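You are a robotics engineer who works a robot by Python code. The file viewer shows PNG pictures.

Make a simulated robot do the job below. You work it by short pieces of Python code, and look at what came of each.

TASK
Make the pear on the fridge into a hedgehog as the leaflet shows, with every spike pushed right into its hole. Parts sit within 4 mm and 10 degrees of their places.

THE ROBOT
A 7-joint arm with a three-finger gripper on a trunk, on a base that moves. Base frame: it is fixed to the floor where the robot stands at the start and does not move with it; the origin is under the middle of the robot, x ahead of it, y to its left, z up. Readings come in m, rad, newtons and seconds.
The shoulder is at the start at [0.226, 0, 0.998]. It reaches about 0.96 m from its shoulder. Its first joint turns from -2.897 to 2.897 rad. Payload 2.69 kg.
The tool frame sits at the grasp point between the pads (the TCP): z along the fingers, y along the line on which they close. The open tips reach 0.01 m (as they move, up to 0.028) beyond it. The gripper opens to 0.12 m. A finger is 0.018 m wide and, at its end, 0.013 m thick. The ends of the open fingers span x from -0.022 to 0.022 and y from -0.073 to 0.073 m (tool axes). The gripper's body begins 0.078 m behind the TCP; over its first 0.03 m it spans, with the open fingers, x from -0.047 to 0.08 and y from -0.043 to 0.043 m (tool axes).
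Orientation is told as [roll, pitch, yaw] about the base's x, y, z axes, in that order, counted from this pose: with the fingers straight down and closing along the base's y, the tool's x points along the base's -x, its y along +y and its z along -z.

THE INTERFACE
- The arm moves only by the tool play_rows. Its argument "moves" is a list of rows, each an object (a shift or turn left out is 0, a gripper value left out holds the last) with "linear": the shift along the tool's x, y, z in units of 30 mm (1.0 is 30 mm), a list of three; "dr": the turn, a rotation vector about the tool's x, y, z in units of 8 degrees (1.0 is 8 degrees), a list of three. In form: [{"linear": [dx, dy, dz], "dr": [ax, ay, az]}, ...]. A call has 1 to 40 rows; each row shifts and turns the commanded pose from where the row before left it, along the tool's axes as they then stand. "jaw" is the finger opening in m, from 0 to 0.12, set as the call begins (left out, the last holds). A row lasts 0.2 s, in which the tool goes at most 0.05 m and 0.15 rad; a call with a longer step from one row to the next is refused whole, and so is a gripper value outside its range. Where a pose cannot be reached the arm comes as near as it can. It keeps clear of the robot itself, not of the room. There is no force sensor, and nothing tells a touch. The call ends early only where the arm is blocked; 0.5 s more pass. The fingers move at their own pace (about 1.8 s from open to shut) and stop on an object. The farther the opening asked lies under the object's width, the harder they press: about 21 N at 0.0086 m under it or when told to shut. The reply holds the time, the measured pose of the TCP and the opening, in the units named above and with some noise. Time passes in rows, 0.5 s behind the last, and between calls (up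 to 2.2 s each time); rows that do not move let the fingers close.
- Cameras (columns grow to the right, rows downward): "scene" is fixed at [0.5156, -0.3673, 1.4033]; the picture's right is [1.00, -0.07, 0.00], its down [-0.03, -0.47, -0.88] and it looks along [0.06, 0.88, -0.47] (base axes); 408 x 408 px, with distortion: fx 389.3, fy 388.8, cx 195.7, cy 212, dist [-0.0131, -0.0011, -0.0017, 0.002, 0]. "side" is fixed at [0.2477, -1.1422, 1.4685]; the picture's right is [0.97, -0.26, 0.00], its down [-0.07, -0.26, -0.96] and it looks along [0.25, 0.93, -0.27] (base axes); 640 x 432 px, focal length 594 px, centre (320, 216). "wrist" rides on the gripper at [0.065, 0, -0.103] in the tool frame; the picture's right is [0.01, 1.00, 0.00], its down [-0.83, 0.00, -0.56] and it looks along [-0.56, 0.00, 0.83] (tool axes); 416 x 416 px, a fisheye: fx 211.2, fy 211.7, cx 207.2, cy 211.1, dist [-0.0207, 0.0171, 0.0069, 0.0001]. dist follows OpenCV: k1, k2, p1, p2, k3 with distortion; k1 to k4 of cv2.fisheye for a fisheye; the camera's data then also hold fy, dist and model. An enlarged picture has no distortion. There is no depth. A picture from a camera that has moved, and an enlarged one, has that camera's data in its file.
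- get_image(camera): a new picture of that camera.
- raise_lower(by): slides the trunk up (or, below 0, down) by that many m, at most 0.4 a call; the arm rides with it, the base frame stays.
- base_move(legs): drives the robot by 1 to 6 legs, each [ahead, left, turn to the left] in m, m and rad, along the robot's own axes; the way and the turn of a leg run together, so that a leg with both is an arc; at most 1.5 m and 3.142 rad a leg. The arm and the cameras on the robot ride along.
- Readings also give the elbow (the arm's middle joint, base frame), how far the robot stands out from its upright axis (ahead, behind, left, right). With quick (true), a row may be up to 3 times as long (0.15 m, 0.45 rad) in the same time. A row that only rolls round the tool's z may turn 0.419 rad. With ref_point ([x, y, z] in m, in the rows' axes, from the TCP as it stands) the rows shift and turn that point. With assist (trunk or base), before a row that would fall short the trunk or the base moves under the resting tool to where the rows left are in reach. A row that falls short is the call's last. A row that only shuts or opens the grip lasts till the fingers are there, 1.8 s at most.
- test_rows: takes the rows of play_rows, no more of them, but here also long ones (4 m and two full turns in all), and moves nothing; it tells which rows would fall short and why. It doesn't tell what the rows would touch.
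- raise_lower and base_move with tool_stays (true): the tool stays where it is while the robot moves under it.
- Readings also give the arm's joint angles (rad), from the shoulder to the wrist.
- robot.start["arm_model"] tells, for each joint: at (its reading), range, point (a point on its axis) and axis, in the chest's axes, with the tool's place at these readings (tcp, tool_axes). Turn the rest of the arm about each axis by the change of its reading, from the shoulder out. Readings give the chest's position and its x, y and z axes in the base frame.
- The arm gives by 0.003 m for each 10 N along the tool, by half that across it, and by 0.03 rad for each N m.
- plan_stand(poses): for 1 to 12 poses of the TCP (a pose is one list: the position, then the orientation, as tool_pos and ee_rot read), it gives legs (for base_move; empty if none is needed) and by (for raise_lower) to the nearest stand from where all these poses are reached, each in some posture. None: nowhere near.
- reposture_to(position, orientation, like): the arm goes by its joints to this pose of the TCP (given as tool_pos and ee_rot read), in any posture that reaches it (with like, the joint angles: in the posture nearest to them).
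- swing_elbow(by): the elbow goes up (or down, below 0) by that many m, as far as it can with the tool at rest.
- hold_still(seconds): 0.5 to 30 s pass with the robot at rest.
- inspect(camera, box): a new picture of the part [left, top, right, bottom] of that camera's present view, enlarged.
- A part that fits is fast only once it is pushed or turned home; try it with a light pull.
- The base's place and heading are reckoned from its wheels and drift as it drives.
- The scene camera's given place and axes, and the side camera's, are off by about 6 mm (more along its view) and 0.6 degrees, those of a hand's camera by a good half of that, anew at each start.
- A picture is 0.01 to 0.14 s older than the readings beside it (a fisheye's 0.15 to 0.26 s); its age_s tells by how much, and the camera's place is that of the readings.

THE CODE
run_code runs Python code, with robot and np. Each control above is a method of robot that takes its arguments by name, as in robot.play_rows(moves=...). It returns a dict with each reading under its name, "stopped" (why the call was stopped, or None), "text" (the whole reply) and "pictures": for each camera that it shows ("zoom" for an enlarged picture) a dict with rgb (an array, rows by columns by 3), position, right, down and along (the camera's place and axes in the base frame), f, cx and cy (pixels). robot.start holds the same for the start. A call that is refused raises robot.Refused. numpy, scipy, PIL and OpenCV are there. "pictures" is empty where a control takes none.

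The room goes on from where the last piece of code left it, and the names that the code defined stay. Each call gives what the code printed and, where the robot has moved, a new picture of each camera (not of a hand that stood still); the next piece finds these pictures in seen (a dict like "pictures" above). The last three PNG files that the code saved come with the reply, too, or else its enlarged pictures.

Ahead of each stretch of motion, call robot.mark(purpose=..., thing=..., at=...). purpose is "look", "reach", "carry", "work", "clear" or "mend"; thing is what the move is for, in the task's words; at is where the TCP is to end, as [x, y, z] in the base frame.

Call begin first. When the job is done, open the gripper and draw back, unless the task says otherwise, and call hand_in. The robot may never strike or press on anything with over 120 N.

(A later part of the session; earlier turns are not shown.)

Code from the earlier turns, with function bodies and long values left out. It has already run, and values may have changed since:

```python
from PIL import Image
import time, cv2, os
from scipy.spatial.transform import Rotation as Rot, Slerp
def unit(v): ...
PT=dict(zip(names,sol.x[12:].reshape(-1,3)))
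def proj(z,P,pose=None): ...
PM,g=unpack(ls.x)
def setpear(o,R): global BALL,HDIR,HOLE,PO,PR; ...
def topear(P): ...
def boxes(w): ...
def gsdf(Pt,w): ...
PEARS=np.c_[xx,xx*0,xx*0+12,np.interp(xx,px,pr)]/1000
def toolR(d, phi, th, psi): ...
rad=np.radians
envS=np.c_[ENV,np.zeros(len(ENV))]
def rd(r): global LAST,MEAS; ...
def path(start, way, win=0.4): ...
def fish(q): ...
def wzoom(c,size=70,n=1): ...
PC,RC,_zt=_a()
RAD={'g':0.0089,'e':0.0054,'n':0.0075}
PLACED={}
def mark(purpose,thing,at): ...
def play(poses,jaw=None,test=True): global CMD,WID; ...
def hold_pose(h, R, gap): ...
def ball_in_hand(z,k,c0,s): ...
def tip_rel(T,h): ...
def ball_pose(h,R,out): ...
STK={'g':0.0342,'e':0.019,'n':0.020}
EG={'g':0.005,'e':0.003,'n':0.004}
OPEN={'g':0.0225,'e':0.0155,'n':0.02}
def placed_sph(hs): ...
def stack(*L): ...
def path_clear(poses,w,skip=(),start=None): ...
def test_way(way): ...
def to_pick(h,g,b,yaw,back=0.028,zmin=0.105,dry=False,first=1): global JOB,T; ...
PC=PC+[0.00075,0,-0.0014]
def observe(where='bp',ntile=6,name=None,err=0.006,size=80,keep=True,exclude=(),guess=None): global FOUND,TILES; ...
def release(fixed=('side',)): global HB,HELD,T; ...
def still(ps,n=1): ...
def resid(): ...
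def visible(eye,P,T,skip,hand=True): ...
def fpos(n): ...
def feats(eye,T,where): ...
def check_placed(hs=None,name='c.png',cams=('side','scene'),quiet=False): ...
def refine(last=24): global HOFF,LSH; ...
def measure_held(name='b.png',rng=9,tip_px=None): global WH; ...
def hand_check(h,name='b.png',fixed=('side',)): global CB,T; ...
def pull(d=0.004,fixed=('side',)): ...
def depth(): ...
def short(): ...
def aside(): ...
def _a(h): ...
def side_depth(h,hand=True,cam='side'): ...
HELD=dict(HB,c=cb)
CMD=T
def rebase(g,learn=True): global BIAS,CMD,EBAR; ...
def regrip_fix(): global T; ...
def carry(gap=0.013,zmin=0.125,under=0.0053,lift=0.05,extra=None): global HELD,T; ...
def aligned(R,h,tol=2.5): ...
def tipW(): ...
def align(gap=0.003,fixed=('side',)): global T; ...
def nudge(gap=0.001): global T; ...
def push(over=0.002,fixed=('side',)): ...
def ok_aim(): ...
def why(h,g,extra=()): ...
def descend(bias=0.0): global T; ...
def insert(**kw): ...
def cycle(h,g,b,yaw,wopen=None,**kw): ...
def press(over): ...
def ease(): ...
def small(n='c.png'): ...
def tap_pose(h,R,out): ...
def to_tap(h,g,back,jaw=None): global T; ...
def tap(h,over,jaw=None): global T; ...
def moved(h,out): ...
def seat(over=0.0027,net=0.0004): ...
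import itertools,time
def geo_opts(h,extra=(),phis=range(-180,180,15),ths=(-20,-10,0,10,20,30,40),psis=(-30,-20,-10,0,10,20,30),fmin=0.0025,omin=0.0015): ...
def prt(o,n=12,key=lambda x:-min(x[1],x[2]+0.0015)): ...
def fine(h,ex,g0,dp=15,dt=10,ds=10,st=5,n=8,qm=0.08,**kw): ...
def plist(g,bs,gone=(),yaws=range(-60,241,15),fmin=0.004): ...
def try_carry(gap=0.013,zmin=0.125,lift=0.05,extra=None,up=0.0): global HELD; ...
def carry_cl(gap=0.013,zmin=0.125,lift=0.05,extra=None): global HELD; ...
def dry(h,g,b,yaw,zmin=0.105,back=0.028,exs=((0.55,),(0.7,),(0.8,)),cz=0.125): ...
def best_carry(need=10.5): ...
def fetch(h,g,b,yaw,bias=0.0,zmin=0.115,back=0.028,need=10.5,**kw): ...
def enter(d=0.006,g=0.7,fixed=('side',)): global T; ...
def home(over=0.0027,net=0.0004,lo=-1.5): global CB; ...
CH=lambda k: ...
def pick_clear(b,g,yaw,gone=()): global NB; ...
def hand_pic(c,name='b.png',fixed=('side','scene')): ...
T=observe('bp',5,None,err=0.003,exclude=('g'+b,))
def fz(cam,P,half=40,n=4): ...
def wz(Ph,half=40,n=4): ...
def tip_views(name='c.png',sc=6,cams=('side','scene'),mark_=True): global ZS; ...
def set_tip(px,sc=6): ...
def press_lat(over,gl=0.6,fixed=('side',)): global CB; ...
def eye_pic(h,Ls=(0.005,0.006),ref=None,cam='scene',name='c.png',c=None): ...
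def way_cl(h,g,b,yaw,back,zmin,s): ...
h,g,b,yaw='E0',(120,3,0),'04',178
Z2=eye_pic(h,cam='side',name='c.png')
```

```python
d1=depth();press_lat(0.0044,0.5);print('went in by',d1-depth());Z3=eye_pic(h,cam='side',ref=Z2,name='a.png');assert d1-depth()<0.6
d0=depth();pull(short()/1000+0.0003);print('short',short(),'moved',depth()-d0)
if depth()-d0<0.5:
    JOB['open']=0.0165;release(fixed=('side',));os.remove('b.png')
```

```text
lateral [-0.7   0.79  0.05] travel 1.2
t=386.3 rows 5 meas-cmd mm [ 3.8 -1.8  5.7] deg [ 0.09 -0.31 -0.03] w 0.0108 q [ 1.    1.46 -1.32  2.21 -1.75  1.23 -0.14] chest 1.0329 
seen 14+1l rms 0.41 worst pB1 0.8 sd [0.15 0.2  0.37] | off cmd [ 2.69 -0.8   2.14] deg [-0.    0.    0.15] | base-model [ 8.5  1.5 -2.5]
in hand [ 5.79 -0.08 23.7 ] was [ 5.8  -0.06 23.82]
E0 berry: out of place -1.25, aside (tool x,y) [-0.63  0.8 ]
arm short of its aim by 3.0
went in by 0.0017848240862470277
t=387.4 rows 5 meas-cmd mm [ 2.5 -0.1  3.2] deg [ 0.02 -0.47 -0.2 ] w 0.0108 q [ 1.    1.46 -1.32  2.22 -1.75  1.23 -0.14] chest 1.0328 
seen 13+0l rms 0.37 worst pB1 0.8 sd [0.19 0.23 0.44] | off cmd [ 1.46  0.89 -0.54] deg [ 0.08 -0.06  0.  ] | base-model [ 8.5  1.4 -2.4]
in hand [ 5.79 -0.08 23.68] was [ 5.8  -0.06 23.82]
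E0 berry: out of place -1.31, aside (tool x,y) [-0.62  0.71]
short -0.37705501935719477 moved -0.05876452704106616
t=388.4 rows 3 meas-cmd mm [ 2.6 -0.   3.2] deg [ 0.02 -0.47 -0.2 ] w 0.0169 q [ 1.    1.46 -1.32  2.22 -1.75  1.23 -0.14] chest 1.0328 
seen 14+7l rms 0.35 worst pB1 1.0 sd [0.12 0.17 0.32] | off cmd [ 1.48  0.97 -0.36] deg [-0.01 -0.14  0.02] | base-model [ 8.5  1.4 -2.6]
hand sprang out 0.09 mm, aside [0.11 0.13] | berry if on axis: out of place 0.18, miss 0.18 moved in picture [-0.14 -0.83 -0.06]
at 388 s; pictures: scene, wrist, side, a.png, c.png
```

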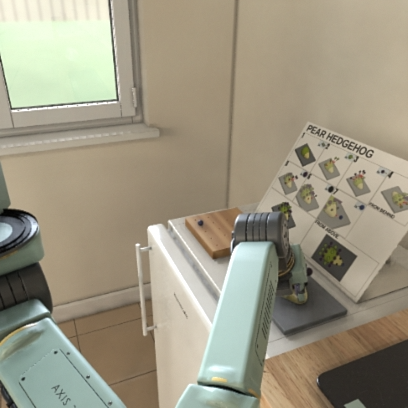

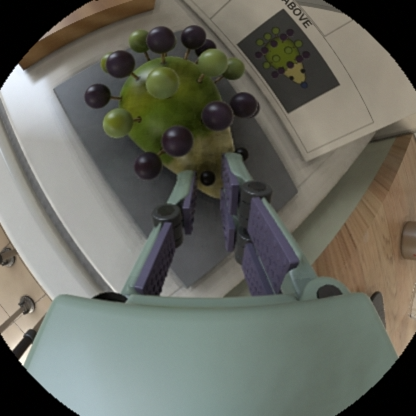

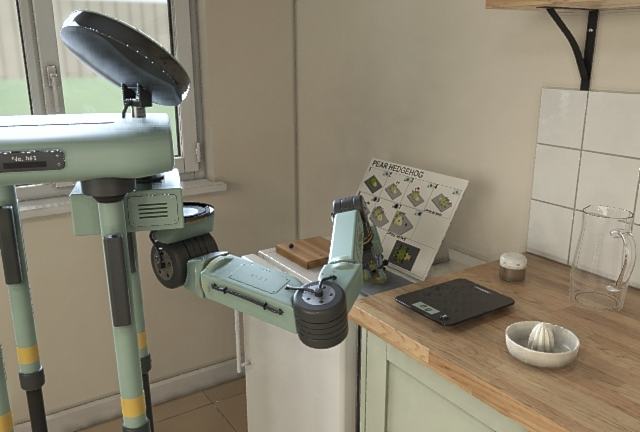

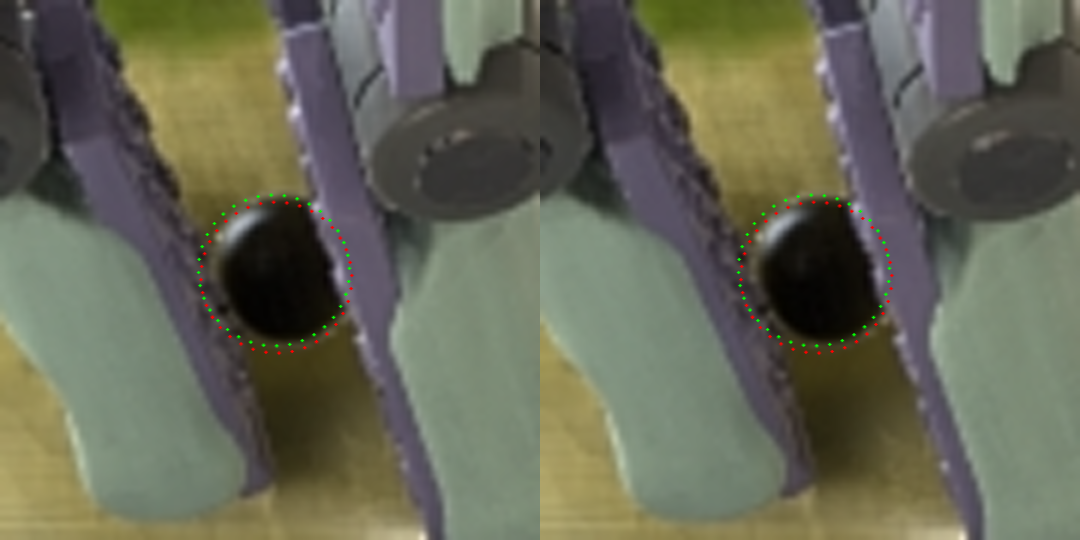

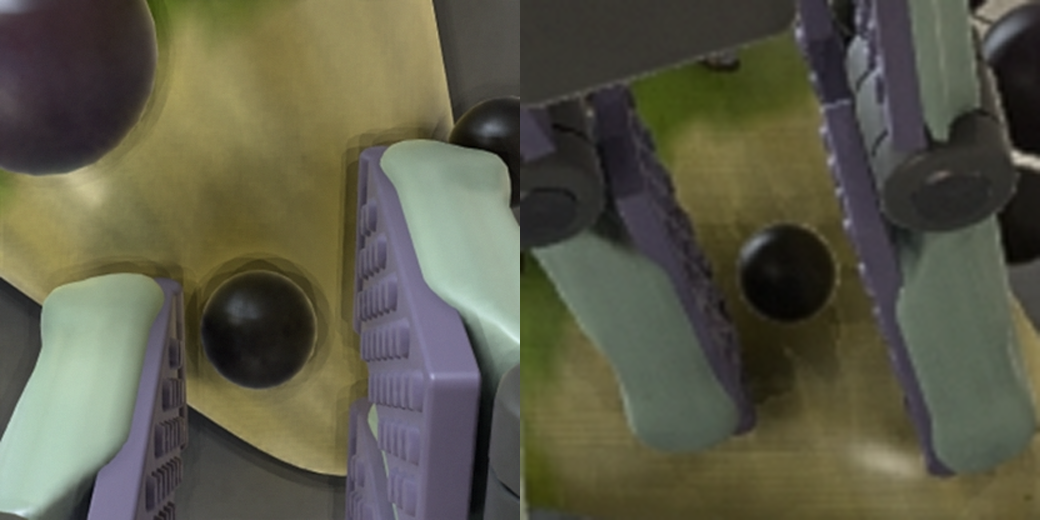

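```python
PLACED['E0']=BALL['E0'].copy()
fine('N',[],(95,7,0),dp=15,dt=0,ds=0,n=10,fmin=0.0,omin=0.0)
g=(90,7,0);R=toolR(PM['N'][1],*rad(g));c=topear(BALL['N']);p=c-R@CH('n')
for nm,S in [('env',stack(envS)),('pear',stack(PEARS)),('placed',stack(placed_sph(PLACED)))]:
    for out in (0,0.03,0.05):
        f,bd=gsdf((S[:,:3]-(p+PM['N'][1]*out))@R,0.02);f=f-S[:,3];bd=bd-S[:,3];print(nm,out,'finger %.1f'%(f.min()*1e3),'body %.1f'%(bd.min()*1e3),(S[bd.argmin()]*1e3).round())
ims=[]
for cam in ('side','scene'):
    r=robot.get_image(camera=cam)['pictures'][cam];im=np.ascontiguousarray(cv2.resize(r['rgb'].astype(np.uint8),None,fx=2,fy=2));zz=dict(r,cam=cam);E=stack(envS)
    for q in proj(zz,PO+E[:,:3]@PR.T)[::2]: cv2.circle(im,tuple(np.round(q*2).astype(int)),1,(0,0,255),-1)
    cc,hs=boxes(0.02)
    for c_,h_ in zip(cc,hs):
        V=np.array([c_+h_*np.array(s_) for s_ in itertools.product((-1,1),repeat=3)]);U=proj(zz,PO+(p+V@R.T)@PR.T)
        for i in range(8):
            for j in range(i):
                if bin(i^j).count('1')==1: cv2.line(im,tuple(np.round(U[i]*2).astype(int)),tuple(np.round(U[j]*2).astype(int)),(255,0,0),1)
    ims.append(im[200:816,500:1280] if cam=='side' else im[200:816,300:816])
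Image.fromarray(np.hstack(ims)).save('c.png')
```

```text
N [] near (95, 7, 0)
env 0 finger 6.9 body 17.6 [184.  20.  46.   0.]
env 0.03 finger 23.2 body 31.1 [184.  20.  46.   0.]
env 0.05 finger 32.4 body 28.7 [184.  20.  46.   0.]
pear 0 finger 6.6 body 48.2 [49.  0. 12. 15.]
pear 0.03 finger 35.1 body 77.7 [49.  0. 12. 15.]
pear 0.05 finger 54.7 body 97.5 [49.  0. 12. 15.]
placed 0 finger 6.1 body 48.5 [41. 16. 34.  6.]
placed 0.03 finger 35.9 body 78.4 [41. 16. 34.  6.]
placed 0.05 finger 55.9 body 98.3 [41. 16. 34.  6.]
at 388 s; pictures: c.png
```

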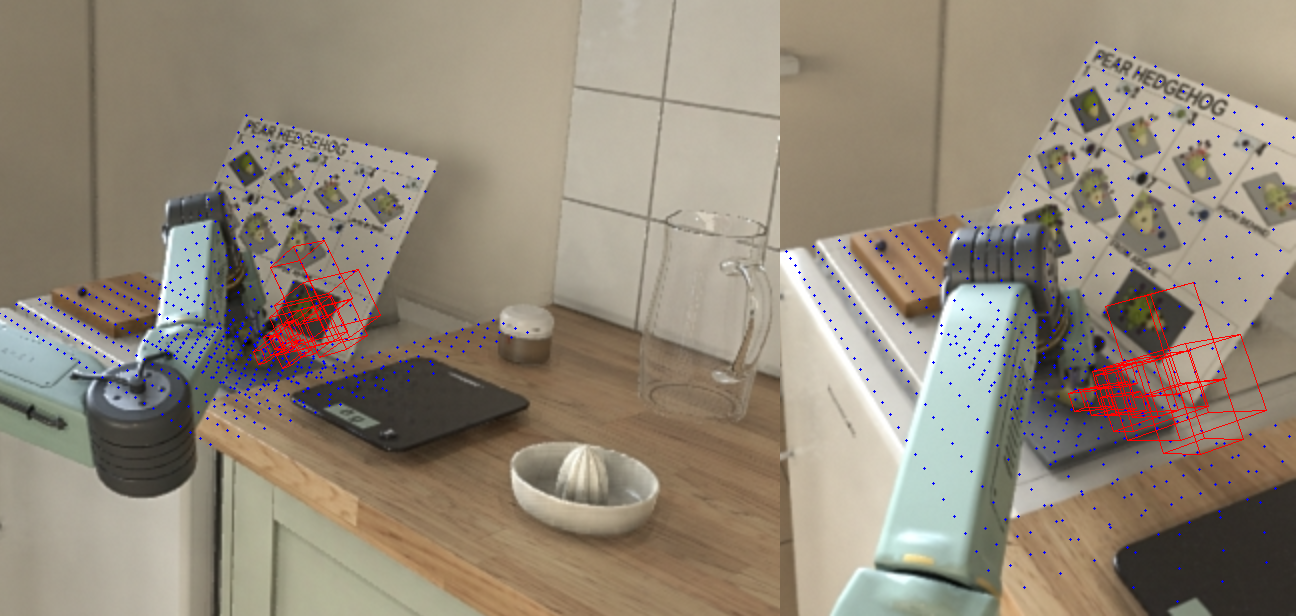

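```python
EG['n']=0.004;OPEN['n']=0.021;STK['n']=0.020
plist((90,8,0),['03'],yaws=range(15,121,15),fmin=0.0)
h,g,b,yaw='N',(90,8,0),'03',65
for back,zm,s in [(0.028,0.115,0.2),(0.04,0.12,0.2),(0.05,0.12,0.2)]: way_cl(h,g,b,yaw,back,zm,s)
dry(h,g,b,yaw,zmin=0.12,back=0.05,exs=((0.6,),(0.7,),(0.85,)))
```

```text
(90, 8, 0)
    03 15:3/45/0.27/q-1.4 30:3/45/0.26/q-1.2 45:3/45/0.25/q-0.9 60:3/45/0.23/q-0.7 75:3/45/0.22/q-0.4 90:3/45/0.22/q-0.2 105:3/45/0.22/q0.0 120:3/45/0.23/q0.3
0.028 0.115 0.2 [ 2.  2.  3.  5.  7.  8.  8. 17. 22. 29. 28. 29. 32. 32. 36. 46.] body 24.0
0.04 0.12 0.2 [ 2.  2.  3.  5.  9. 13. 14. 18. 25. 31. 34. 37. 33. 35. 37. 37.] body 24.0
0.05 0.12 0.2 [ 2.  2.  3.  5. 11. 16. 19. 24. 27. 34. 36. 40. 37. 36. 38. 37.] body 24.0
N (90, 8, 0) 03 65 clearances [ 4.6  5.9 19.1] [ 2.6 44.8]
way: rows 20 fingers after leaving 22.3 fingers 10.7 body 24.1
  turns 69.0 61.0
  carry (0.6,) (24, np.float64(9.7), np.float64(32.3), np.float64(5.8))
  carry (0.7,) (24, np.float64(19.8), np.float64(32.3), np.float64(11.3))
  carry (0.85,) (24, np.float64(19.8), np.float64(32.3), np.float64(12.8))
at 388 s; pictures: scene, wrist, side
```

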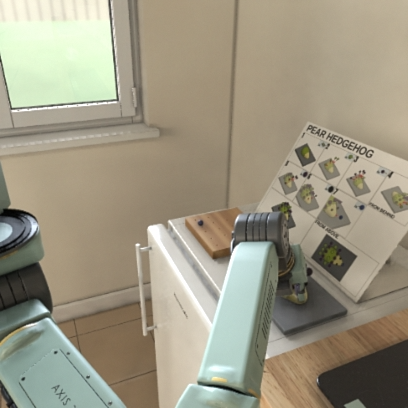

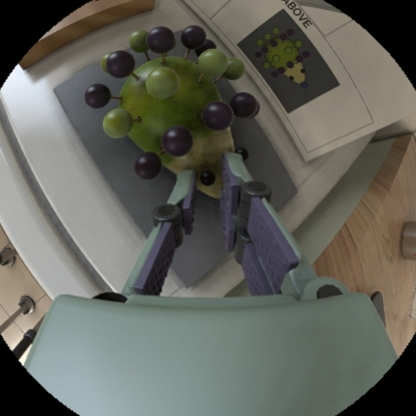

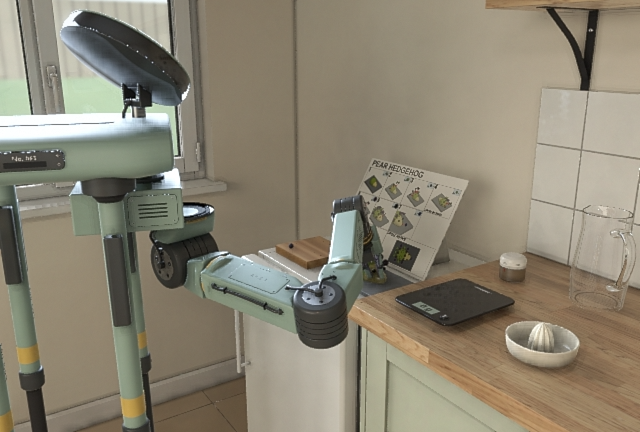

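```python
rebase(0.0,False);to_pick(h,g,b,yaw,first=0,zmin=0.12,back=0.04);check_placed(name='c.png')
print('berry in hand',(T[1].T@(PT['g'+b]-T[0])*1000).round(2))
e=descend();print(e)
if e[0]>1.4 or e[1]>1.4 or e[2]>1.4: e=regrip_fix()
hand_pic(PT['g'+b],fixed=('side',))
```

```text
way: rows 20 fingers after leaving 22.2 fingers 9.6 body 24.1
t=392.5 rows 20 meas-cmd mm [0.3 1.3 0.9] deg [-0.03 -0.48 -0.48] w 0.0169 q [-0.24  1.86 -1.56  1.49 -1.36  1.73 -0.58] chest 1.033 
seen 7+1l rms 1.03 worst l94 2.5 sd [0.22 0.22 0.49] | off cmd [-1.87  1.13 -1.31] deg [ 0.1  -0.44 -0.95] | base-model [10.   0.6 -3.8]
side off nominal: A1 [ 0.  -0.2] A0 [-0.  -0.1] A2 [-0.1 -0. ] B3 [ 0.2 -0.1] B2 [-0.1 -0.2] B0 [0.1 0.3] B1 [ 0.2 -0.1] D4 [0.  0.2] D0 [0.3 0.2] D1 [0.1 0.1] E1 [0.1 0.1] E0 [0.  0.1]
scene off nominal: A1 [ 0.1 -0.1] A0 [-0.  0.] A3 [-0.1  0.1] B4 [0.1 0.3] B3 [0.2 0.1] B2 [ 0.2 -0.1] B0 [0.1 0.4] C0 [0.  0.1] C1 [-0.1  0. ] D4 [0.1 0.3] D3 [0.2 0.1] D0 [-0.   0.3] D1 [0.  0.2] D2 [-0.2  0.2] E1 [0.  0.2] E0 [0.1 0.2]
berry in hand [-1.28 -1.12 42.09]
t=394.7 rows 9 meas-cmd mm [2.8 1.5 3.5] deg [-0.02 -0.11  0.02] w 0.0207 q [-0.23  1.83 -1.57  1.52 -1.39  1.7  -0.58] chest 1.033 
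seen 6+1l rms 1.14 worst l94 2.7 sd [0.23 0.17 0.42] | off cmd [-0.16  1.8   0.33] deg [ 0.09 -0.08 -0.46] | base-model [ 9.8 -0.1 -3. ]
berry in hand [ 0.63 -1.11 23.44]
[0.634  1.7096 0.2379]
t=395.8 rows 5 meas-cmd mm [2.8 2.3 1.8] deg [ 0.21 -0.    0.23] w 0.0208 q [-0.22  1.84 -1.57  1.52 -1.39  1.7  -0.58] chest 1.033 
seen 6+1l rms 1.10 worst l94 2.6 sd [0.23 0.17 0.42] | off cmd [0.17 0.94 0.36] deg [ 0.17  0.05 -0.3 ] | base-model [11.2  0.7 -4.7]
berry in hand [ 0.58 -0.19 23.48]
at 396 s; pictures: scene, wrist, side, c.png, b.png
```

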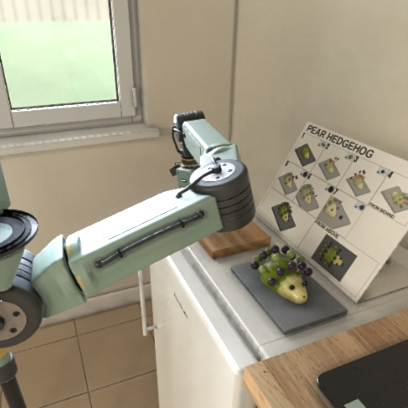

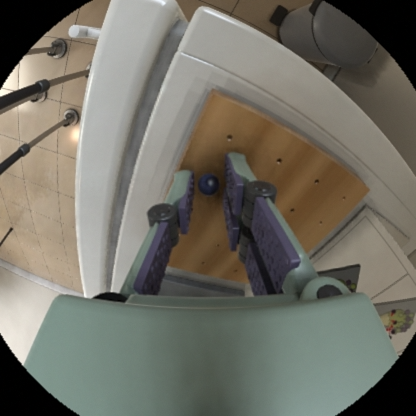

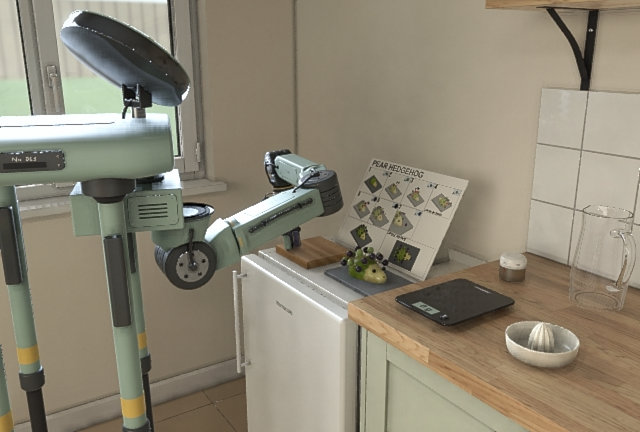

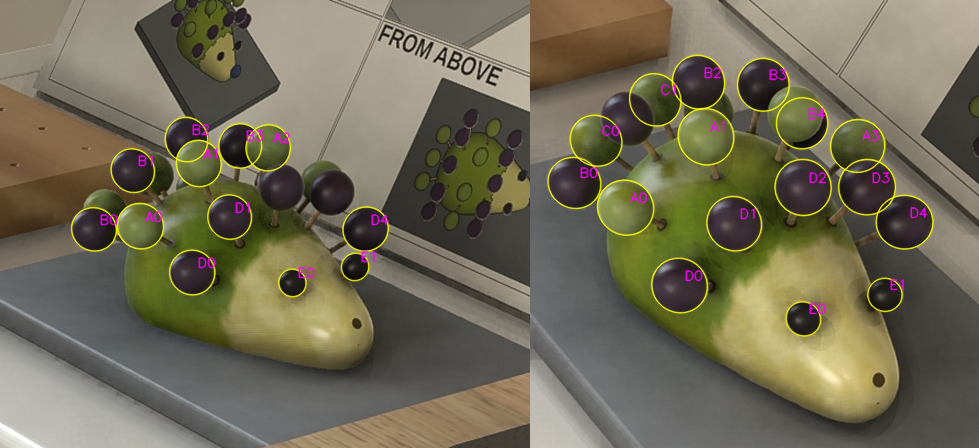

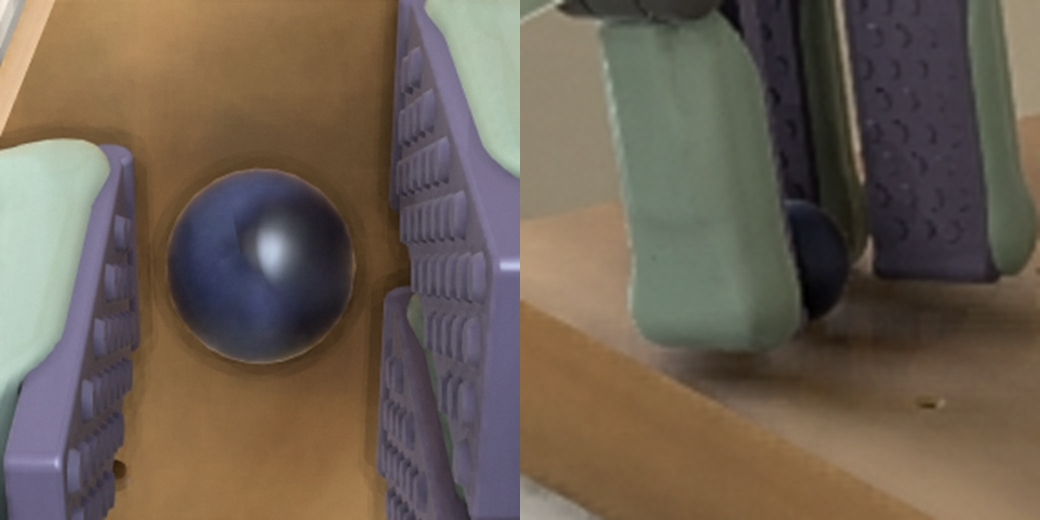

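```python
carry(meas=False,extra=(0.8,),zmin=0.125);print(LAST['elbow'])
zz=wzoom(fish((HELD['c']-PC)@RC),60,3);cs,c0,f=ball_in_hand(zz,'n',HELD['c'],HELD['s']);d=unit(cs-PC);cg=PC+d*((HELD['cg']-PC)@d);print('grip',(HELD['cg']*1000).round(2),'seen',(cg*1000).round(2),'size',(cs*1000).round(2),HELD['s'])
HELD['c']=cg-d*0.0005;tip_views();tip_rel(T,h)
```

```text
way: fingers 20.6 body 34.0 spike 12.8
t=401.2 rows 24 meas-cmd mm [1.8 3.5 3.6] deg [-0.15 -0.16  0.47] w 0.0141 q [ 0.78  1.34 -1.17  1.47 -1.1   1.64 -1.13] chest 1.0329 
seen 17+15l rms 0.57 worst pB3 1.9 sd [0.11 0.13 0.17] | off cmd [ 1.28  5.18 -0.34] deg [-0.38 -0.06  0.69] | base-model [ 7.4  1.7 -2.1]
N point: out 13.86, aside (tool x,y) [-1.01  4.92] angle 0.8
[0.553, -0.1447, 0.964]
grip [ 0.58  0.6  23.48] seen [-0.01  0.57 23.18] size [ 1.59  0.51 20.03] [ 0.1658 -0.0178  0.986 ]
N point: out 14.66, aside (tool x,y) [-1.25  4.89] angle 0.8
at 401 s; pictures: scene, wrist, side, c.png
```

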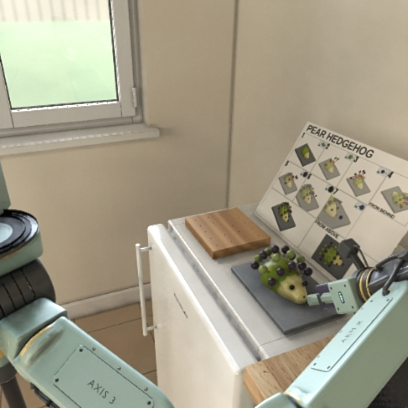

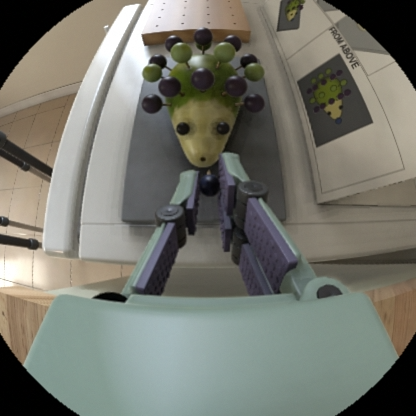

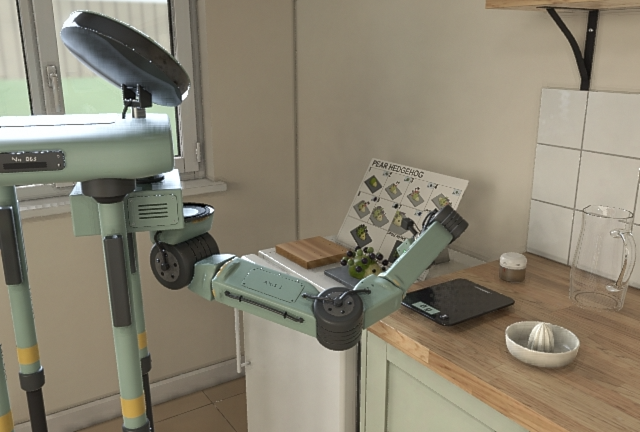

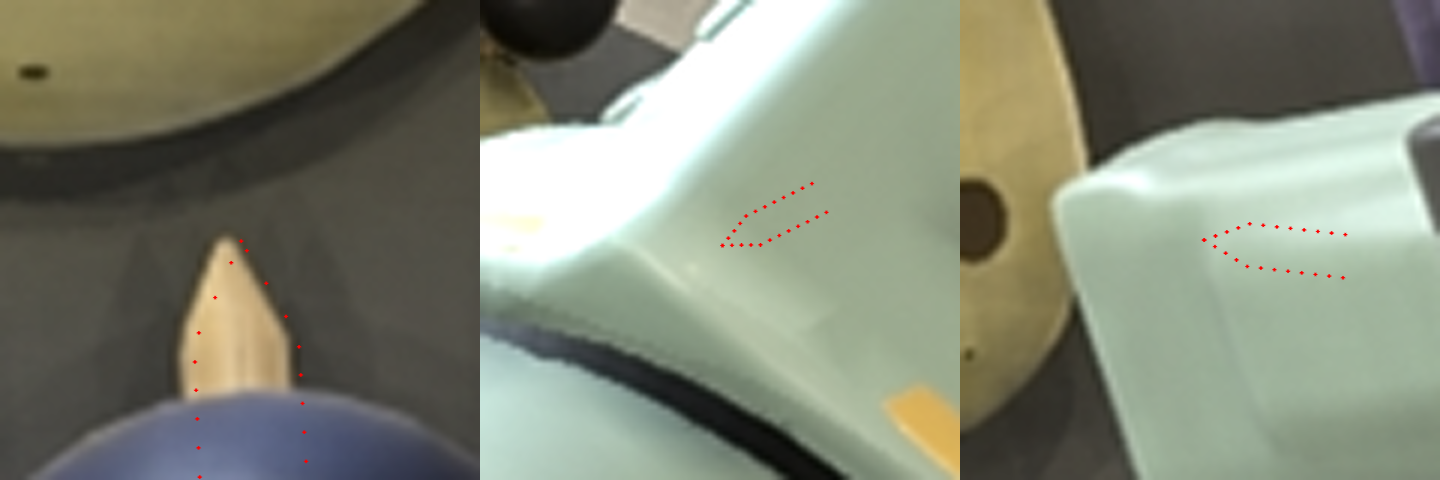

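```python
E=stack(envS);C=E[(E[:,2]>0.04)&(E[:,0]>0.13)&(E[:,1]<0.1)&(E[:,2]<0.08)];print('counter points X',C[:,0].min(),C[:,0].max(),'Y',C[:,1].min(),'Z',np.unique(C[:,2].round(3)))
el=topear(np.array(LAST['elbow'])-np.array([0.009,0.002,-0.003]));wr=topear(T[0]-T[1][:,2]*0.2354);print('elbow',(el*1000).round(),'wrist',(wr*1000).round())
Yf=C[:,1].min()
for s in np.linspace(0,1,11):
    q=el*(1-s)+wr*s;print((q*1000).round(),'to counter %.0f'%(np.hypot(max(Yf-q[1],0),q[2]-0.046)*1000))
r=robot.inspect(camera='side',box=[290,230,470,352]);Image.fromarray(r['pictures']['zoom']['rgb'].astype(np.uint8)).save('b.png')
```

```text
counter points X 0.184 0.3 Y -0.205 Z [0.046 0.065]
elbow [ 334. -336.  101.] wrist [278.   3. 217.]
[ 334. -336.  101.] to counter 142
[ 329. -302.  112.] to counter 117
[ 323. -268.  124.] to counter 100
[ 318. -234.  136.] to counter 94
[ 312. -200.  147.] to counter 101
[ 306. -166.  159.] to counter 113
[ 301. -132.  171.] to counter 125
[295. -98. 182.] to counter 136
[290. -64. 194.] to counter 148
[284. -30. 206.] to counter 160
[278.   3. 217.] to counter 171
at 401 s; pictures: b.png
```

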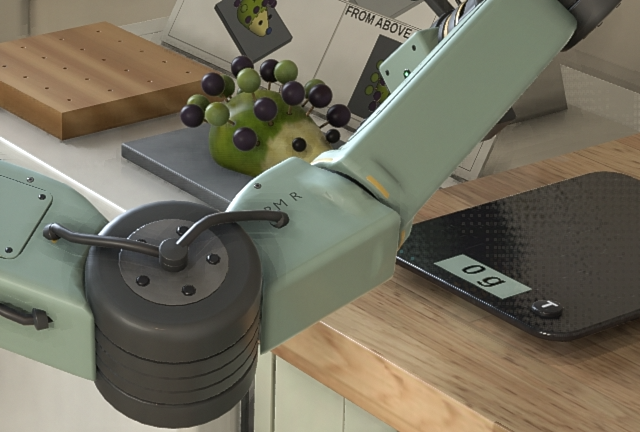

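```python
set_tip((226,233));HELD['score']=9;RAD['n']=0.0076
align(gap=0.0025,fixed=('scene',));print(aside(),LAST['elbow']);tip_views(cams=('scene',))
```

```text
turned [ 0.6 -0.9] [ 0.1759 -0.0343  0.9838]
t=403.1 rows 9 meas-cmd mm [-0.2  1.3  2.8] deg [ 0.04 -0.14  0.13] w 0.0141 q [ 0.78  1.32 -1.18  1.5  -1.11  1.62 -1.12] chest 1.0329 
seen 16+13l rms 0.57 worst pB1 1.6 sd [0.2  0.21 0.21] | off cmd [-0.55  3.    0.07] deg [-0.2  -0.06  0.37] | base-model [ 7.4  1.9 -3.4]
N point: out 2.08, aside (tool x,y) [0.35 2.87] angle 1.8
(np.float64(0.002082715470527682), np.float64(0.0028880749426071052)) [0.5523, -0.1433, 0.9575]
at 403 s; pictures: scene, wrist, side, b.png, c.png
```

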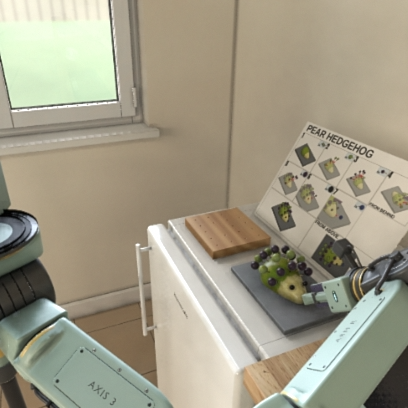

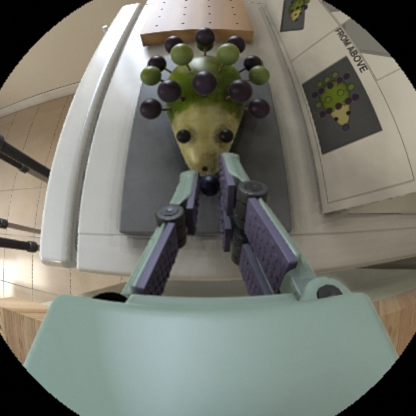

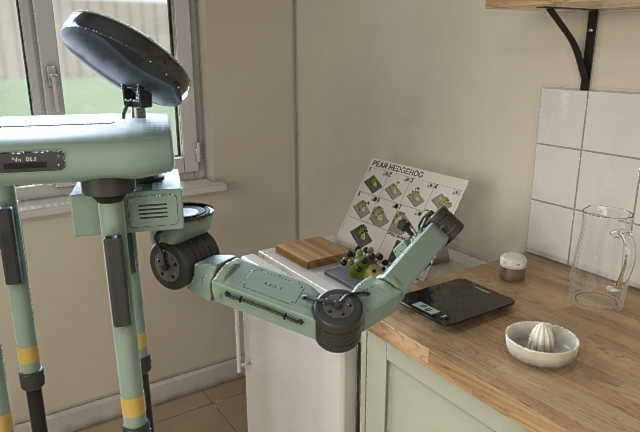

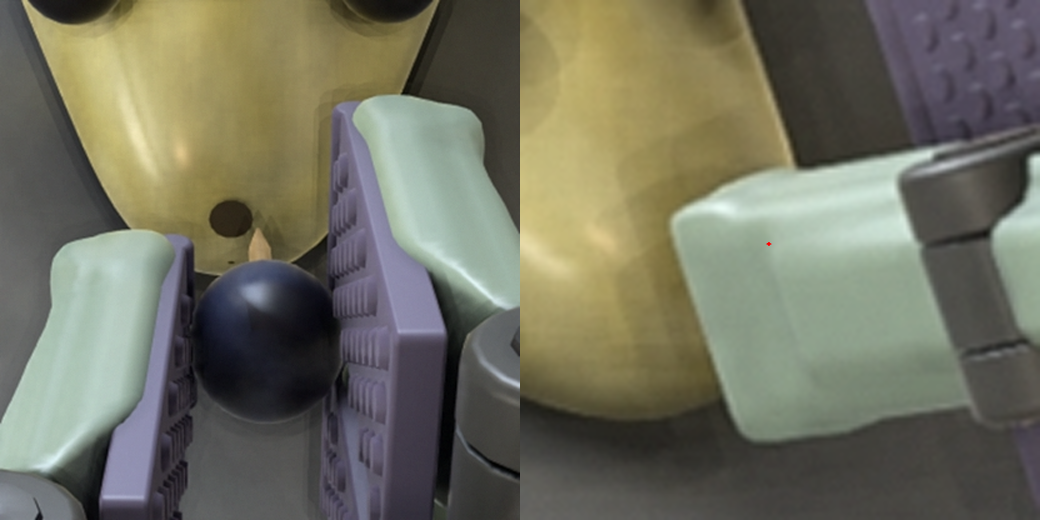

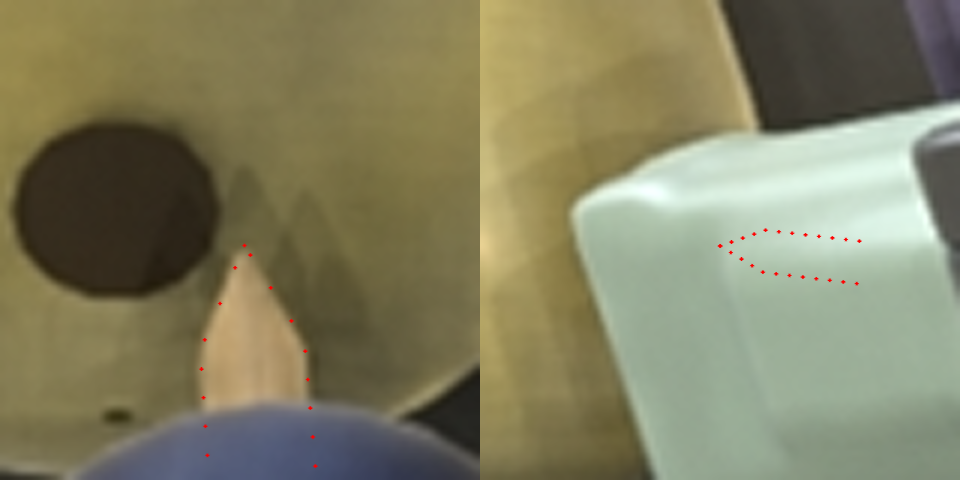

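```python
nudge(0.0014);print(aside());tip_views(cams=())
```

```text
t=404.2 rows 5 meas-cmd mm [0.5 0.5 3.4] deg [ 0.14 -0.11 -0.17] w 0.0141 q [ 0.79  1.32 -1.18  1.5  -1.11  1.62 -1.11] chest 1.0329 
seen 16+13l rms 0.56 worst pB3 1.6 sd [0.2  0.21 0.21] | off cmd [0.12 2.02 0.75] deg [-0.09 -0.02  0.16] | base-model [ 7.7  2.  -3.4]
N point: out 1.92, aside (tool x,y) [0.53 1.96] angle 1.8
(np.float64(0.0019231261722739384), np.float64(0.0020369722064760894))
at 404 s; pictures: scene, wrist, side, c.png
```

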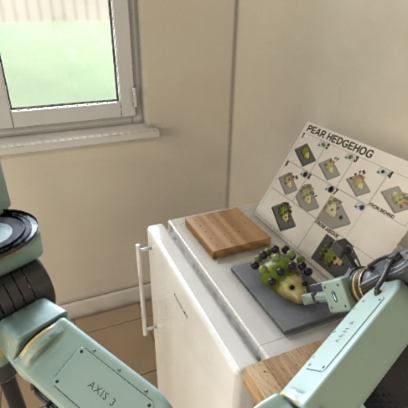

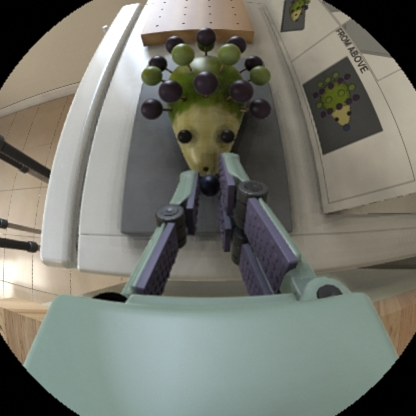

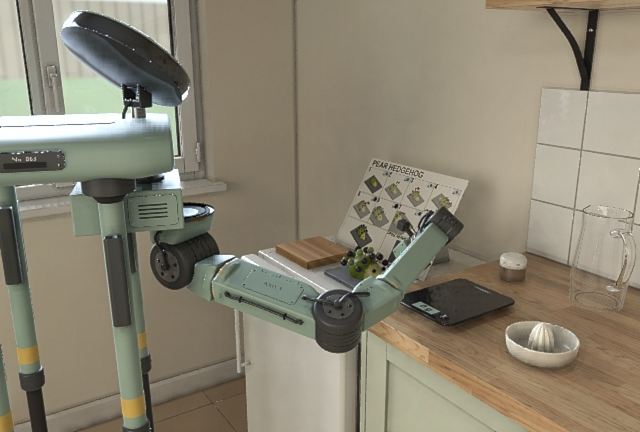

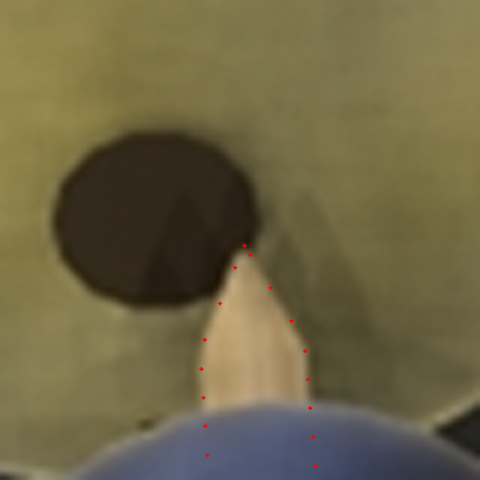

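```python
rebase(1.0);R=CMD[1];play(still(path(CMD,[(hold_pose(h,R,0.0007),R,0.01)],0.2)));T=observe('bp',5,None,err=0.003);tip_rel(T,h);tip_views(cams=())
```

```text
t=405.5 rows 6 meas-cmd mm [ 1.3 -2.   2. ] deg [ 0.19 -0.1  -0.14] w 0.0141 q [ 0.79  1.32 -1.18  1.52 -1.11  1.62 -1.11] chest 1.0329 
seen 16+12l rms 0.56 worst pB3 1.6 sd [0.2  0.21 0.21] | off cmd [ 1.02 -0.86 -0.28] deg [-0.05 -0.    0.09] | base-model [ 8.1  2.2 -3.8]
N point: out 1.39, aside (tool x,y) [-0.79 -0.9 ] angle 1.8
at 406 s; pictures: scene, wrist, side, c.png
```

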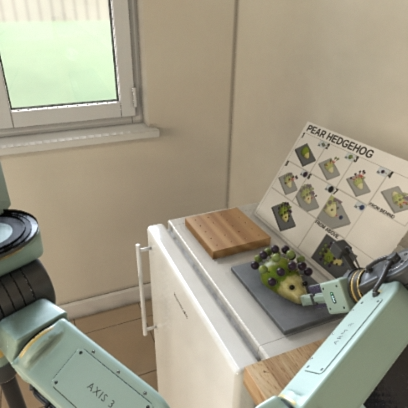

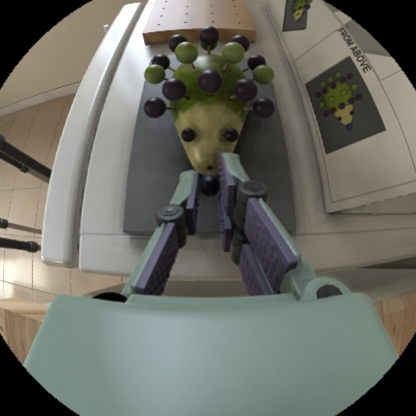

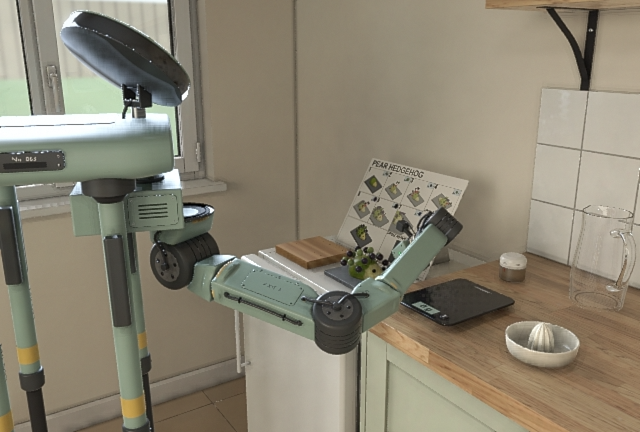

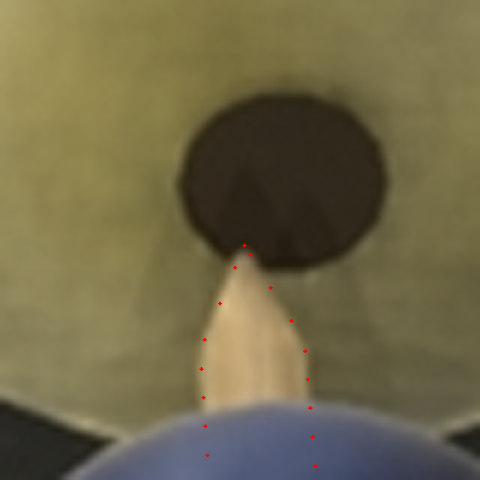

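```python
v=tipW()-HOLE[h];lat=v-HDIR[h]*(v@HDIR[h]);R=CMD[1];mark('work',JOB['name'],ball_pose(h,R,0))
play(still(path(CMD,[(hold_pose(h,R,-0.0002)-0.6*lat,R,0.006),(hold_pose(h,R,-0.0058)-0.6*lat,R,0.015)],0.2)))
T=observe('bp',5,None,err=0.003,exclude=(h,));tip_rel(T,h);tip_views(cams=())
```

```text
t=407.0 rows 7 meas-cmd mm [ 1.2 -2.1  3.1] deg [ 0.07 -0.16  0.04] w 0.0141 q [ 0.79  1.31 -1.18  1.52 -1.11  1.61 -1.11] chest 1.0329 
seen 16+10l rms 0.57 worst pB3 1.7 sd [0.21 0.23 0.23] | off cmd [ 1.17 -1.22 -0.26] deg [-0.05  0.02  0.12] | base-model [ 8.3  2.5 -2.8]
N point: out -4.98, aside (tool x,y) [-0.38 -0.73] angle 1.9
at 407 s; pictures: scene, wrist, side, c.png
```

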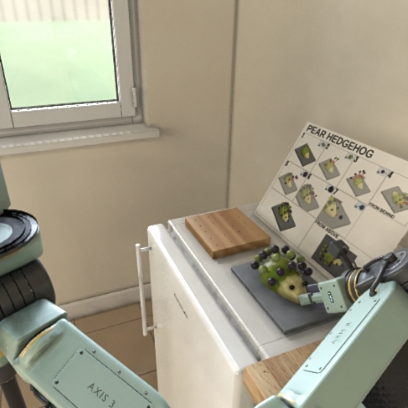

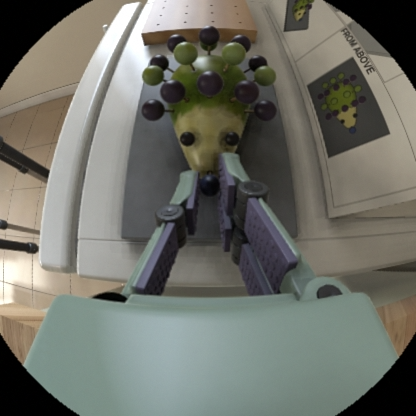

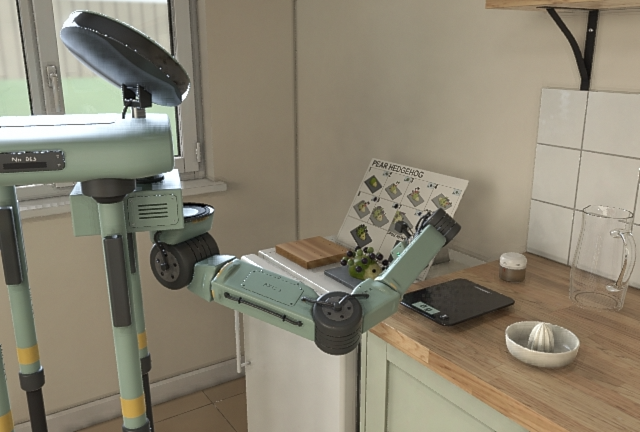

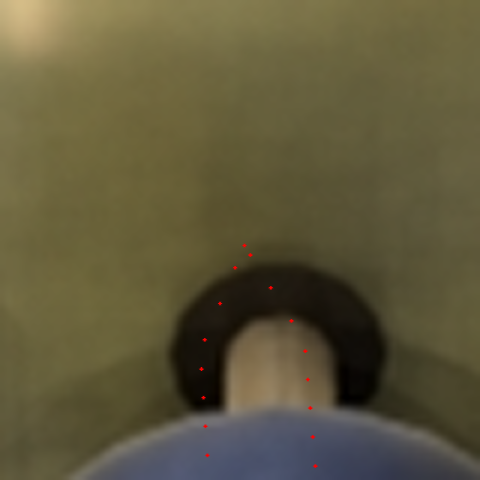

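```python
press_lat(0.003,0.6,fixed=('scene',));print(LAST['elbow'])
```

```text
lateral [-0.57 -0.11  0.1 ] travel 8.8
t=408.5 rows 7 meas-cmd mm [ 3.3 -2.6  2. ] deg [ 0.15 -0.16 -0.16] w 0.0141 q [ 0.79  1.3  -1.19  1.54 -1.12  1.59 -1.1 ] chest 1.033 
seen 16+9l rms 0.56 worst pB3 1.5 sd [0.22 0.22 0.28] | off cmd [ 2.81 -1.32  0.64] deg [ 0.04  0.06 -0.11] | base-model [ 8.1  1.9 -4.7]
in hand [ 0.21  0.49 22.73] was [ 0.22  0.57 22.73]
N berry: out of place -0.32, aside (tool x,y) [-0.4  -0.22]
arm short of its aim by 2.7
[0.5478, -0.143, 0.9498]
at 409 s; pictures: scene, wrist, side, b.png
```

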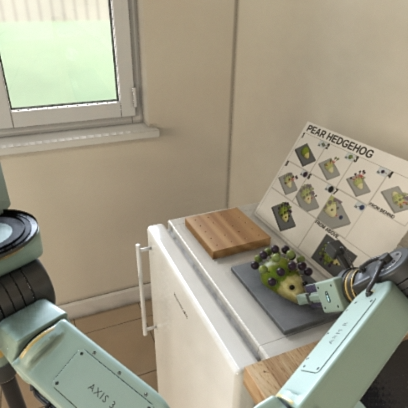

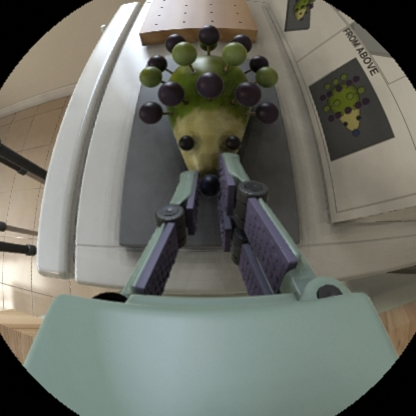

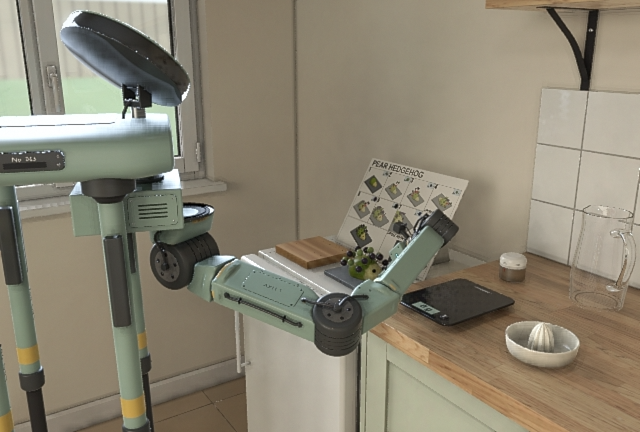

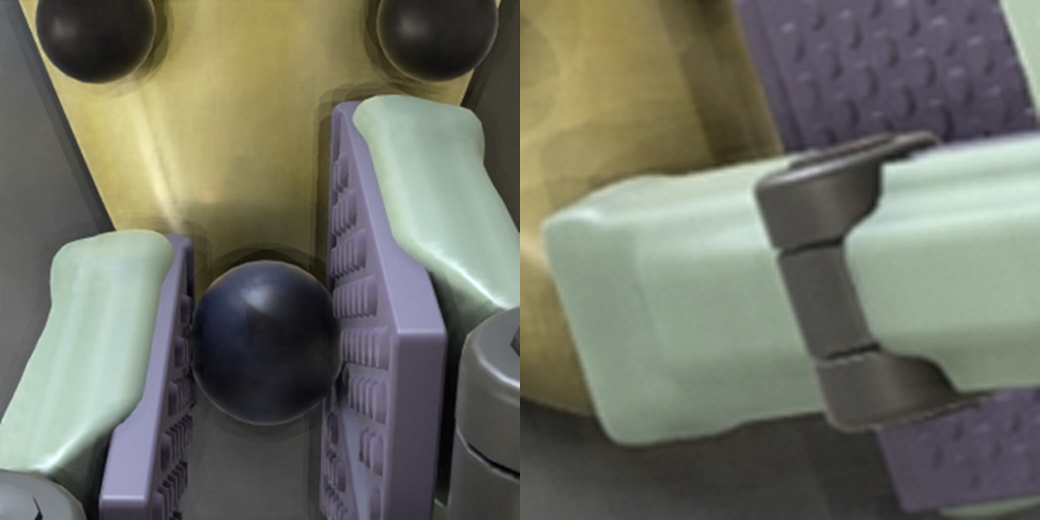

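```python
d0=depth();pull(short()/1000+0.0003,fixed=('scene',));print('short',short(),'moved',depth()-d0)
if depth()-d0<0.45:
    JOB['open']=0.022;release(fixed=('scene',))
```

```text
t=409.6 rows 5 meas-cmd mm [ 0.9 -2.6  0.4] deg [ 0.15 -0.16 -0.21] w 0.0141 q [ 0.79  1.31 -1.19  1.54 -1.12  1.6  -1.1 ] chest 1.0329 
seen 16+10l rms 0.57 worst pB3 1.5 sd [0.19 0.22 0.22] | off cmd [ 0.4  -1.22 -0.94] deg [-0.04 -0.03  0.07] | base-model [ 8.   1.9 -4.7]
in hand [ 0.21  0.51 22.73] was [ 0.22  0.57 22.73]
N berry: out of place -0.21, aside (tool x,y) [-0.36 -0.1 ]
short -0.19809091384007932 moved 0.1033087771215471
t=410.6 rows 3 meas-cmd mm [ 0.9 -2.6  0.4] deg [ 0.15 -0.16 -0.27] w 0.022 q [ 0.79  1.31 -1.19  1.54 -1.12  1.6  -1.1 ] chest 1.0329 
seen 16+10l rms 0.56 worst pB3 1.5 sd [0.19 0.22 0.22] | off cmd [ 0.46 -1.24 -0.94] deg [-0.03 -0.02  0.06] | base-model [ 8.   2.  -4.7]
hand sprang out 0.05 mm, aside [-0.03 -0.01] | berry if on axis: out of place -0.30, miss 0.11 moved in picture [ 0.31 -0.01  0.16]
at 411 s; pictures: scene, wrist, side, c.png
```

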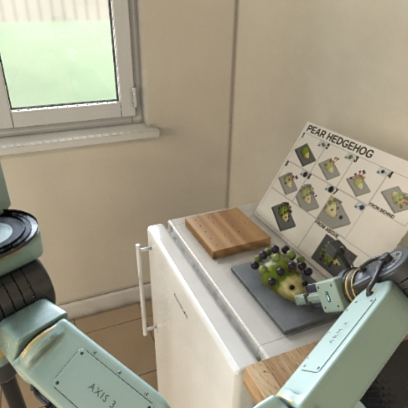

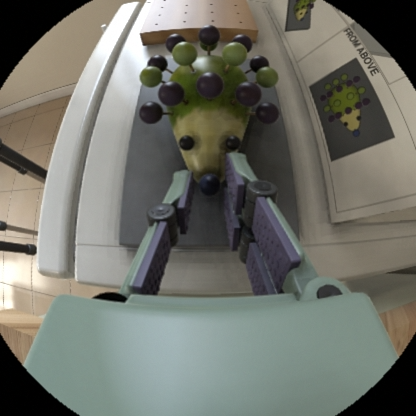

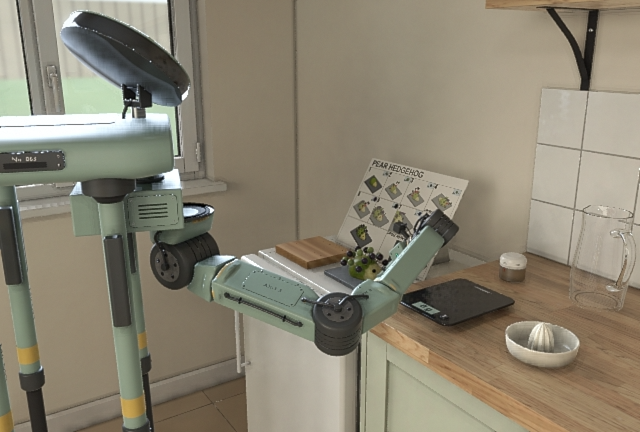

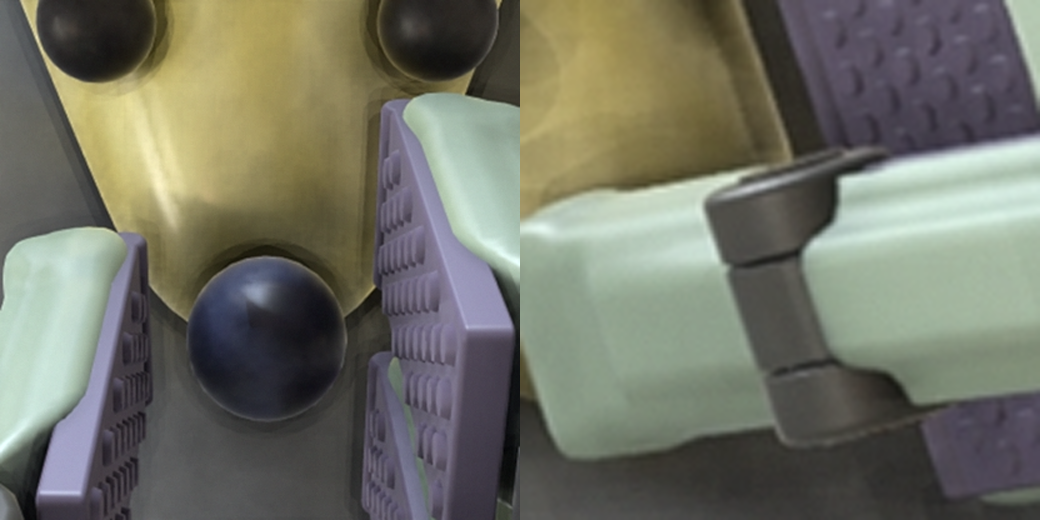

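```python
PLACED['N']=PLACED['N'].copy()
p0,R0=CMD;A=(p0-R0[:,2]*0.035,R0);R1=Rot.from_rotvec(PR[:,1]*rad(-20)).as_matrix()@R0;print('fingers point',(R0[:,2]@PR).round(2),'->',(R1[:,2]@PR).round(2))
B=(PO+PR@np.array([0.125,-0.01,0.19]),R1)
ps=still(path(CMD,[(p0-R0[:,2]*0.012,R0,0.05),A+(0.12,),B+(0.2,)]))
for w in (0.022,0.04,0.06):
    cl=path_clear(ps,w);print(w,cl[:8,0].round(0),'body',cl[:,1].min().round(1))
print(test_way(ps)[:200])
assert R1[2,2]<R0[2,2] and path_clear(ps,0.04)[:,0].min()>2.5 and path_clear(ps,0.06)[:,:2].min()>2.5 and path_clear(ps,0.06)[:,1].min()>8
mark('clear','hedgehog',B[0]);play(ps,jaw=0.06);print(LAST['elbow'])
check_placed(name='c.png')
```

```text
fingers point [-0.72  0.01 -0.69] -> [-0.44  0.01 -0.9 ]
0.022 [ 3.  3.  3.  4. 10. 18. 29. 41.] body 23.7
0.04 [ 7.  8. 11. 13. 17. 22. 32. 43.] body 23.7
0.06 [ 9. 10. 11. 14. 21. 27. 38. 48.] body 23.7
every row is in reach
t=412.9 rows 11 meas-cmd mm [-1.6 -4.2  2.2] deg [ -3.29  40.15 -73.15] w 0.06 q [ 0.75  1.74 -1.14  1.42 -1.04  1.79 -1.01] chest 1.0297 
[0.5612, -0.1297, 1.1052]
side off nominal: D4 [0.  0.2] E1 [0.1 0.1] E0 [-0.1  0.2] N [-0.1  0.4]
scene off nominal: A1 [ 0.1 -0.1] A0 [-0.  0.] B4 [0.1 0.3] B3 [0.2 0. ] B2 [ 0.2 -0.1] B0 [0.1 0.4] C0 [-0.   0.2] C1 [-0.1 -0. ]
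at 413 s; pictures: scene, wrist, side, c.png
```

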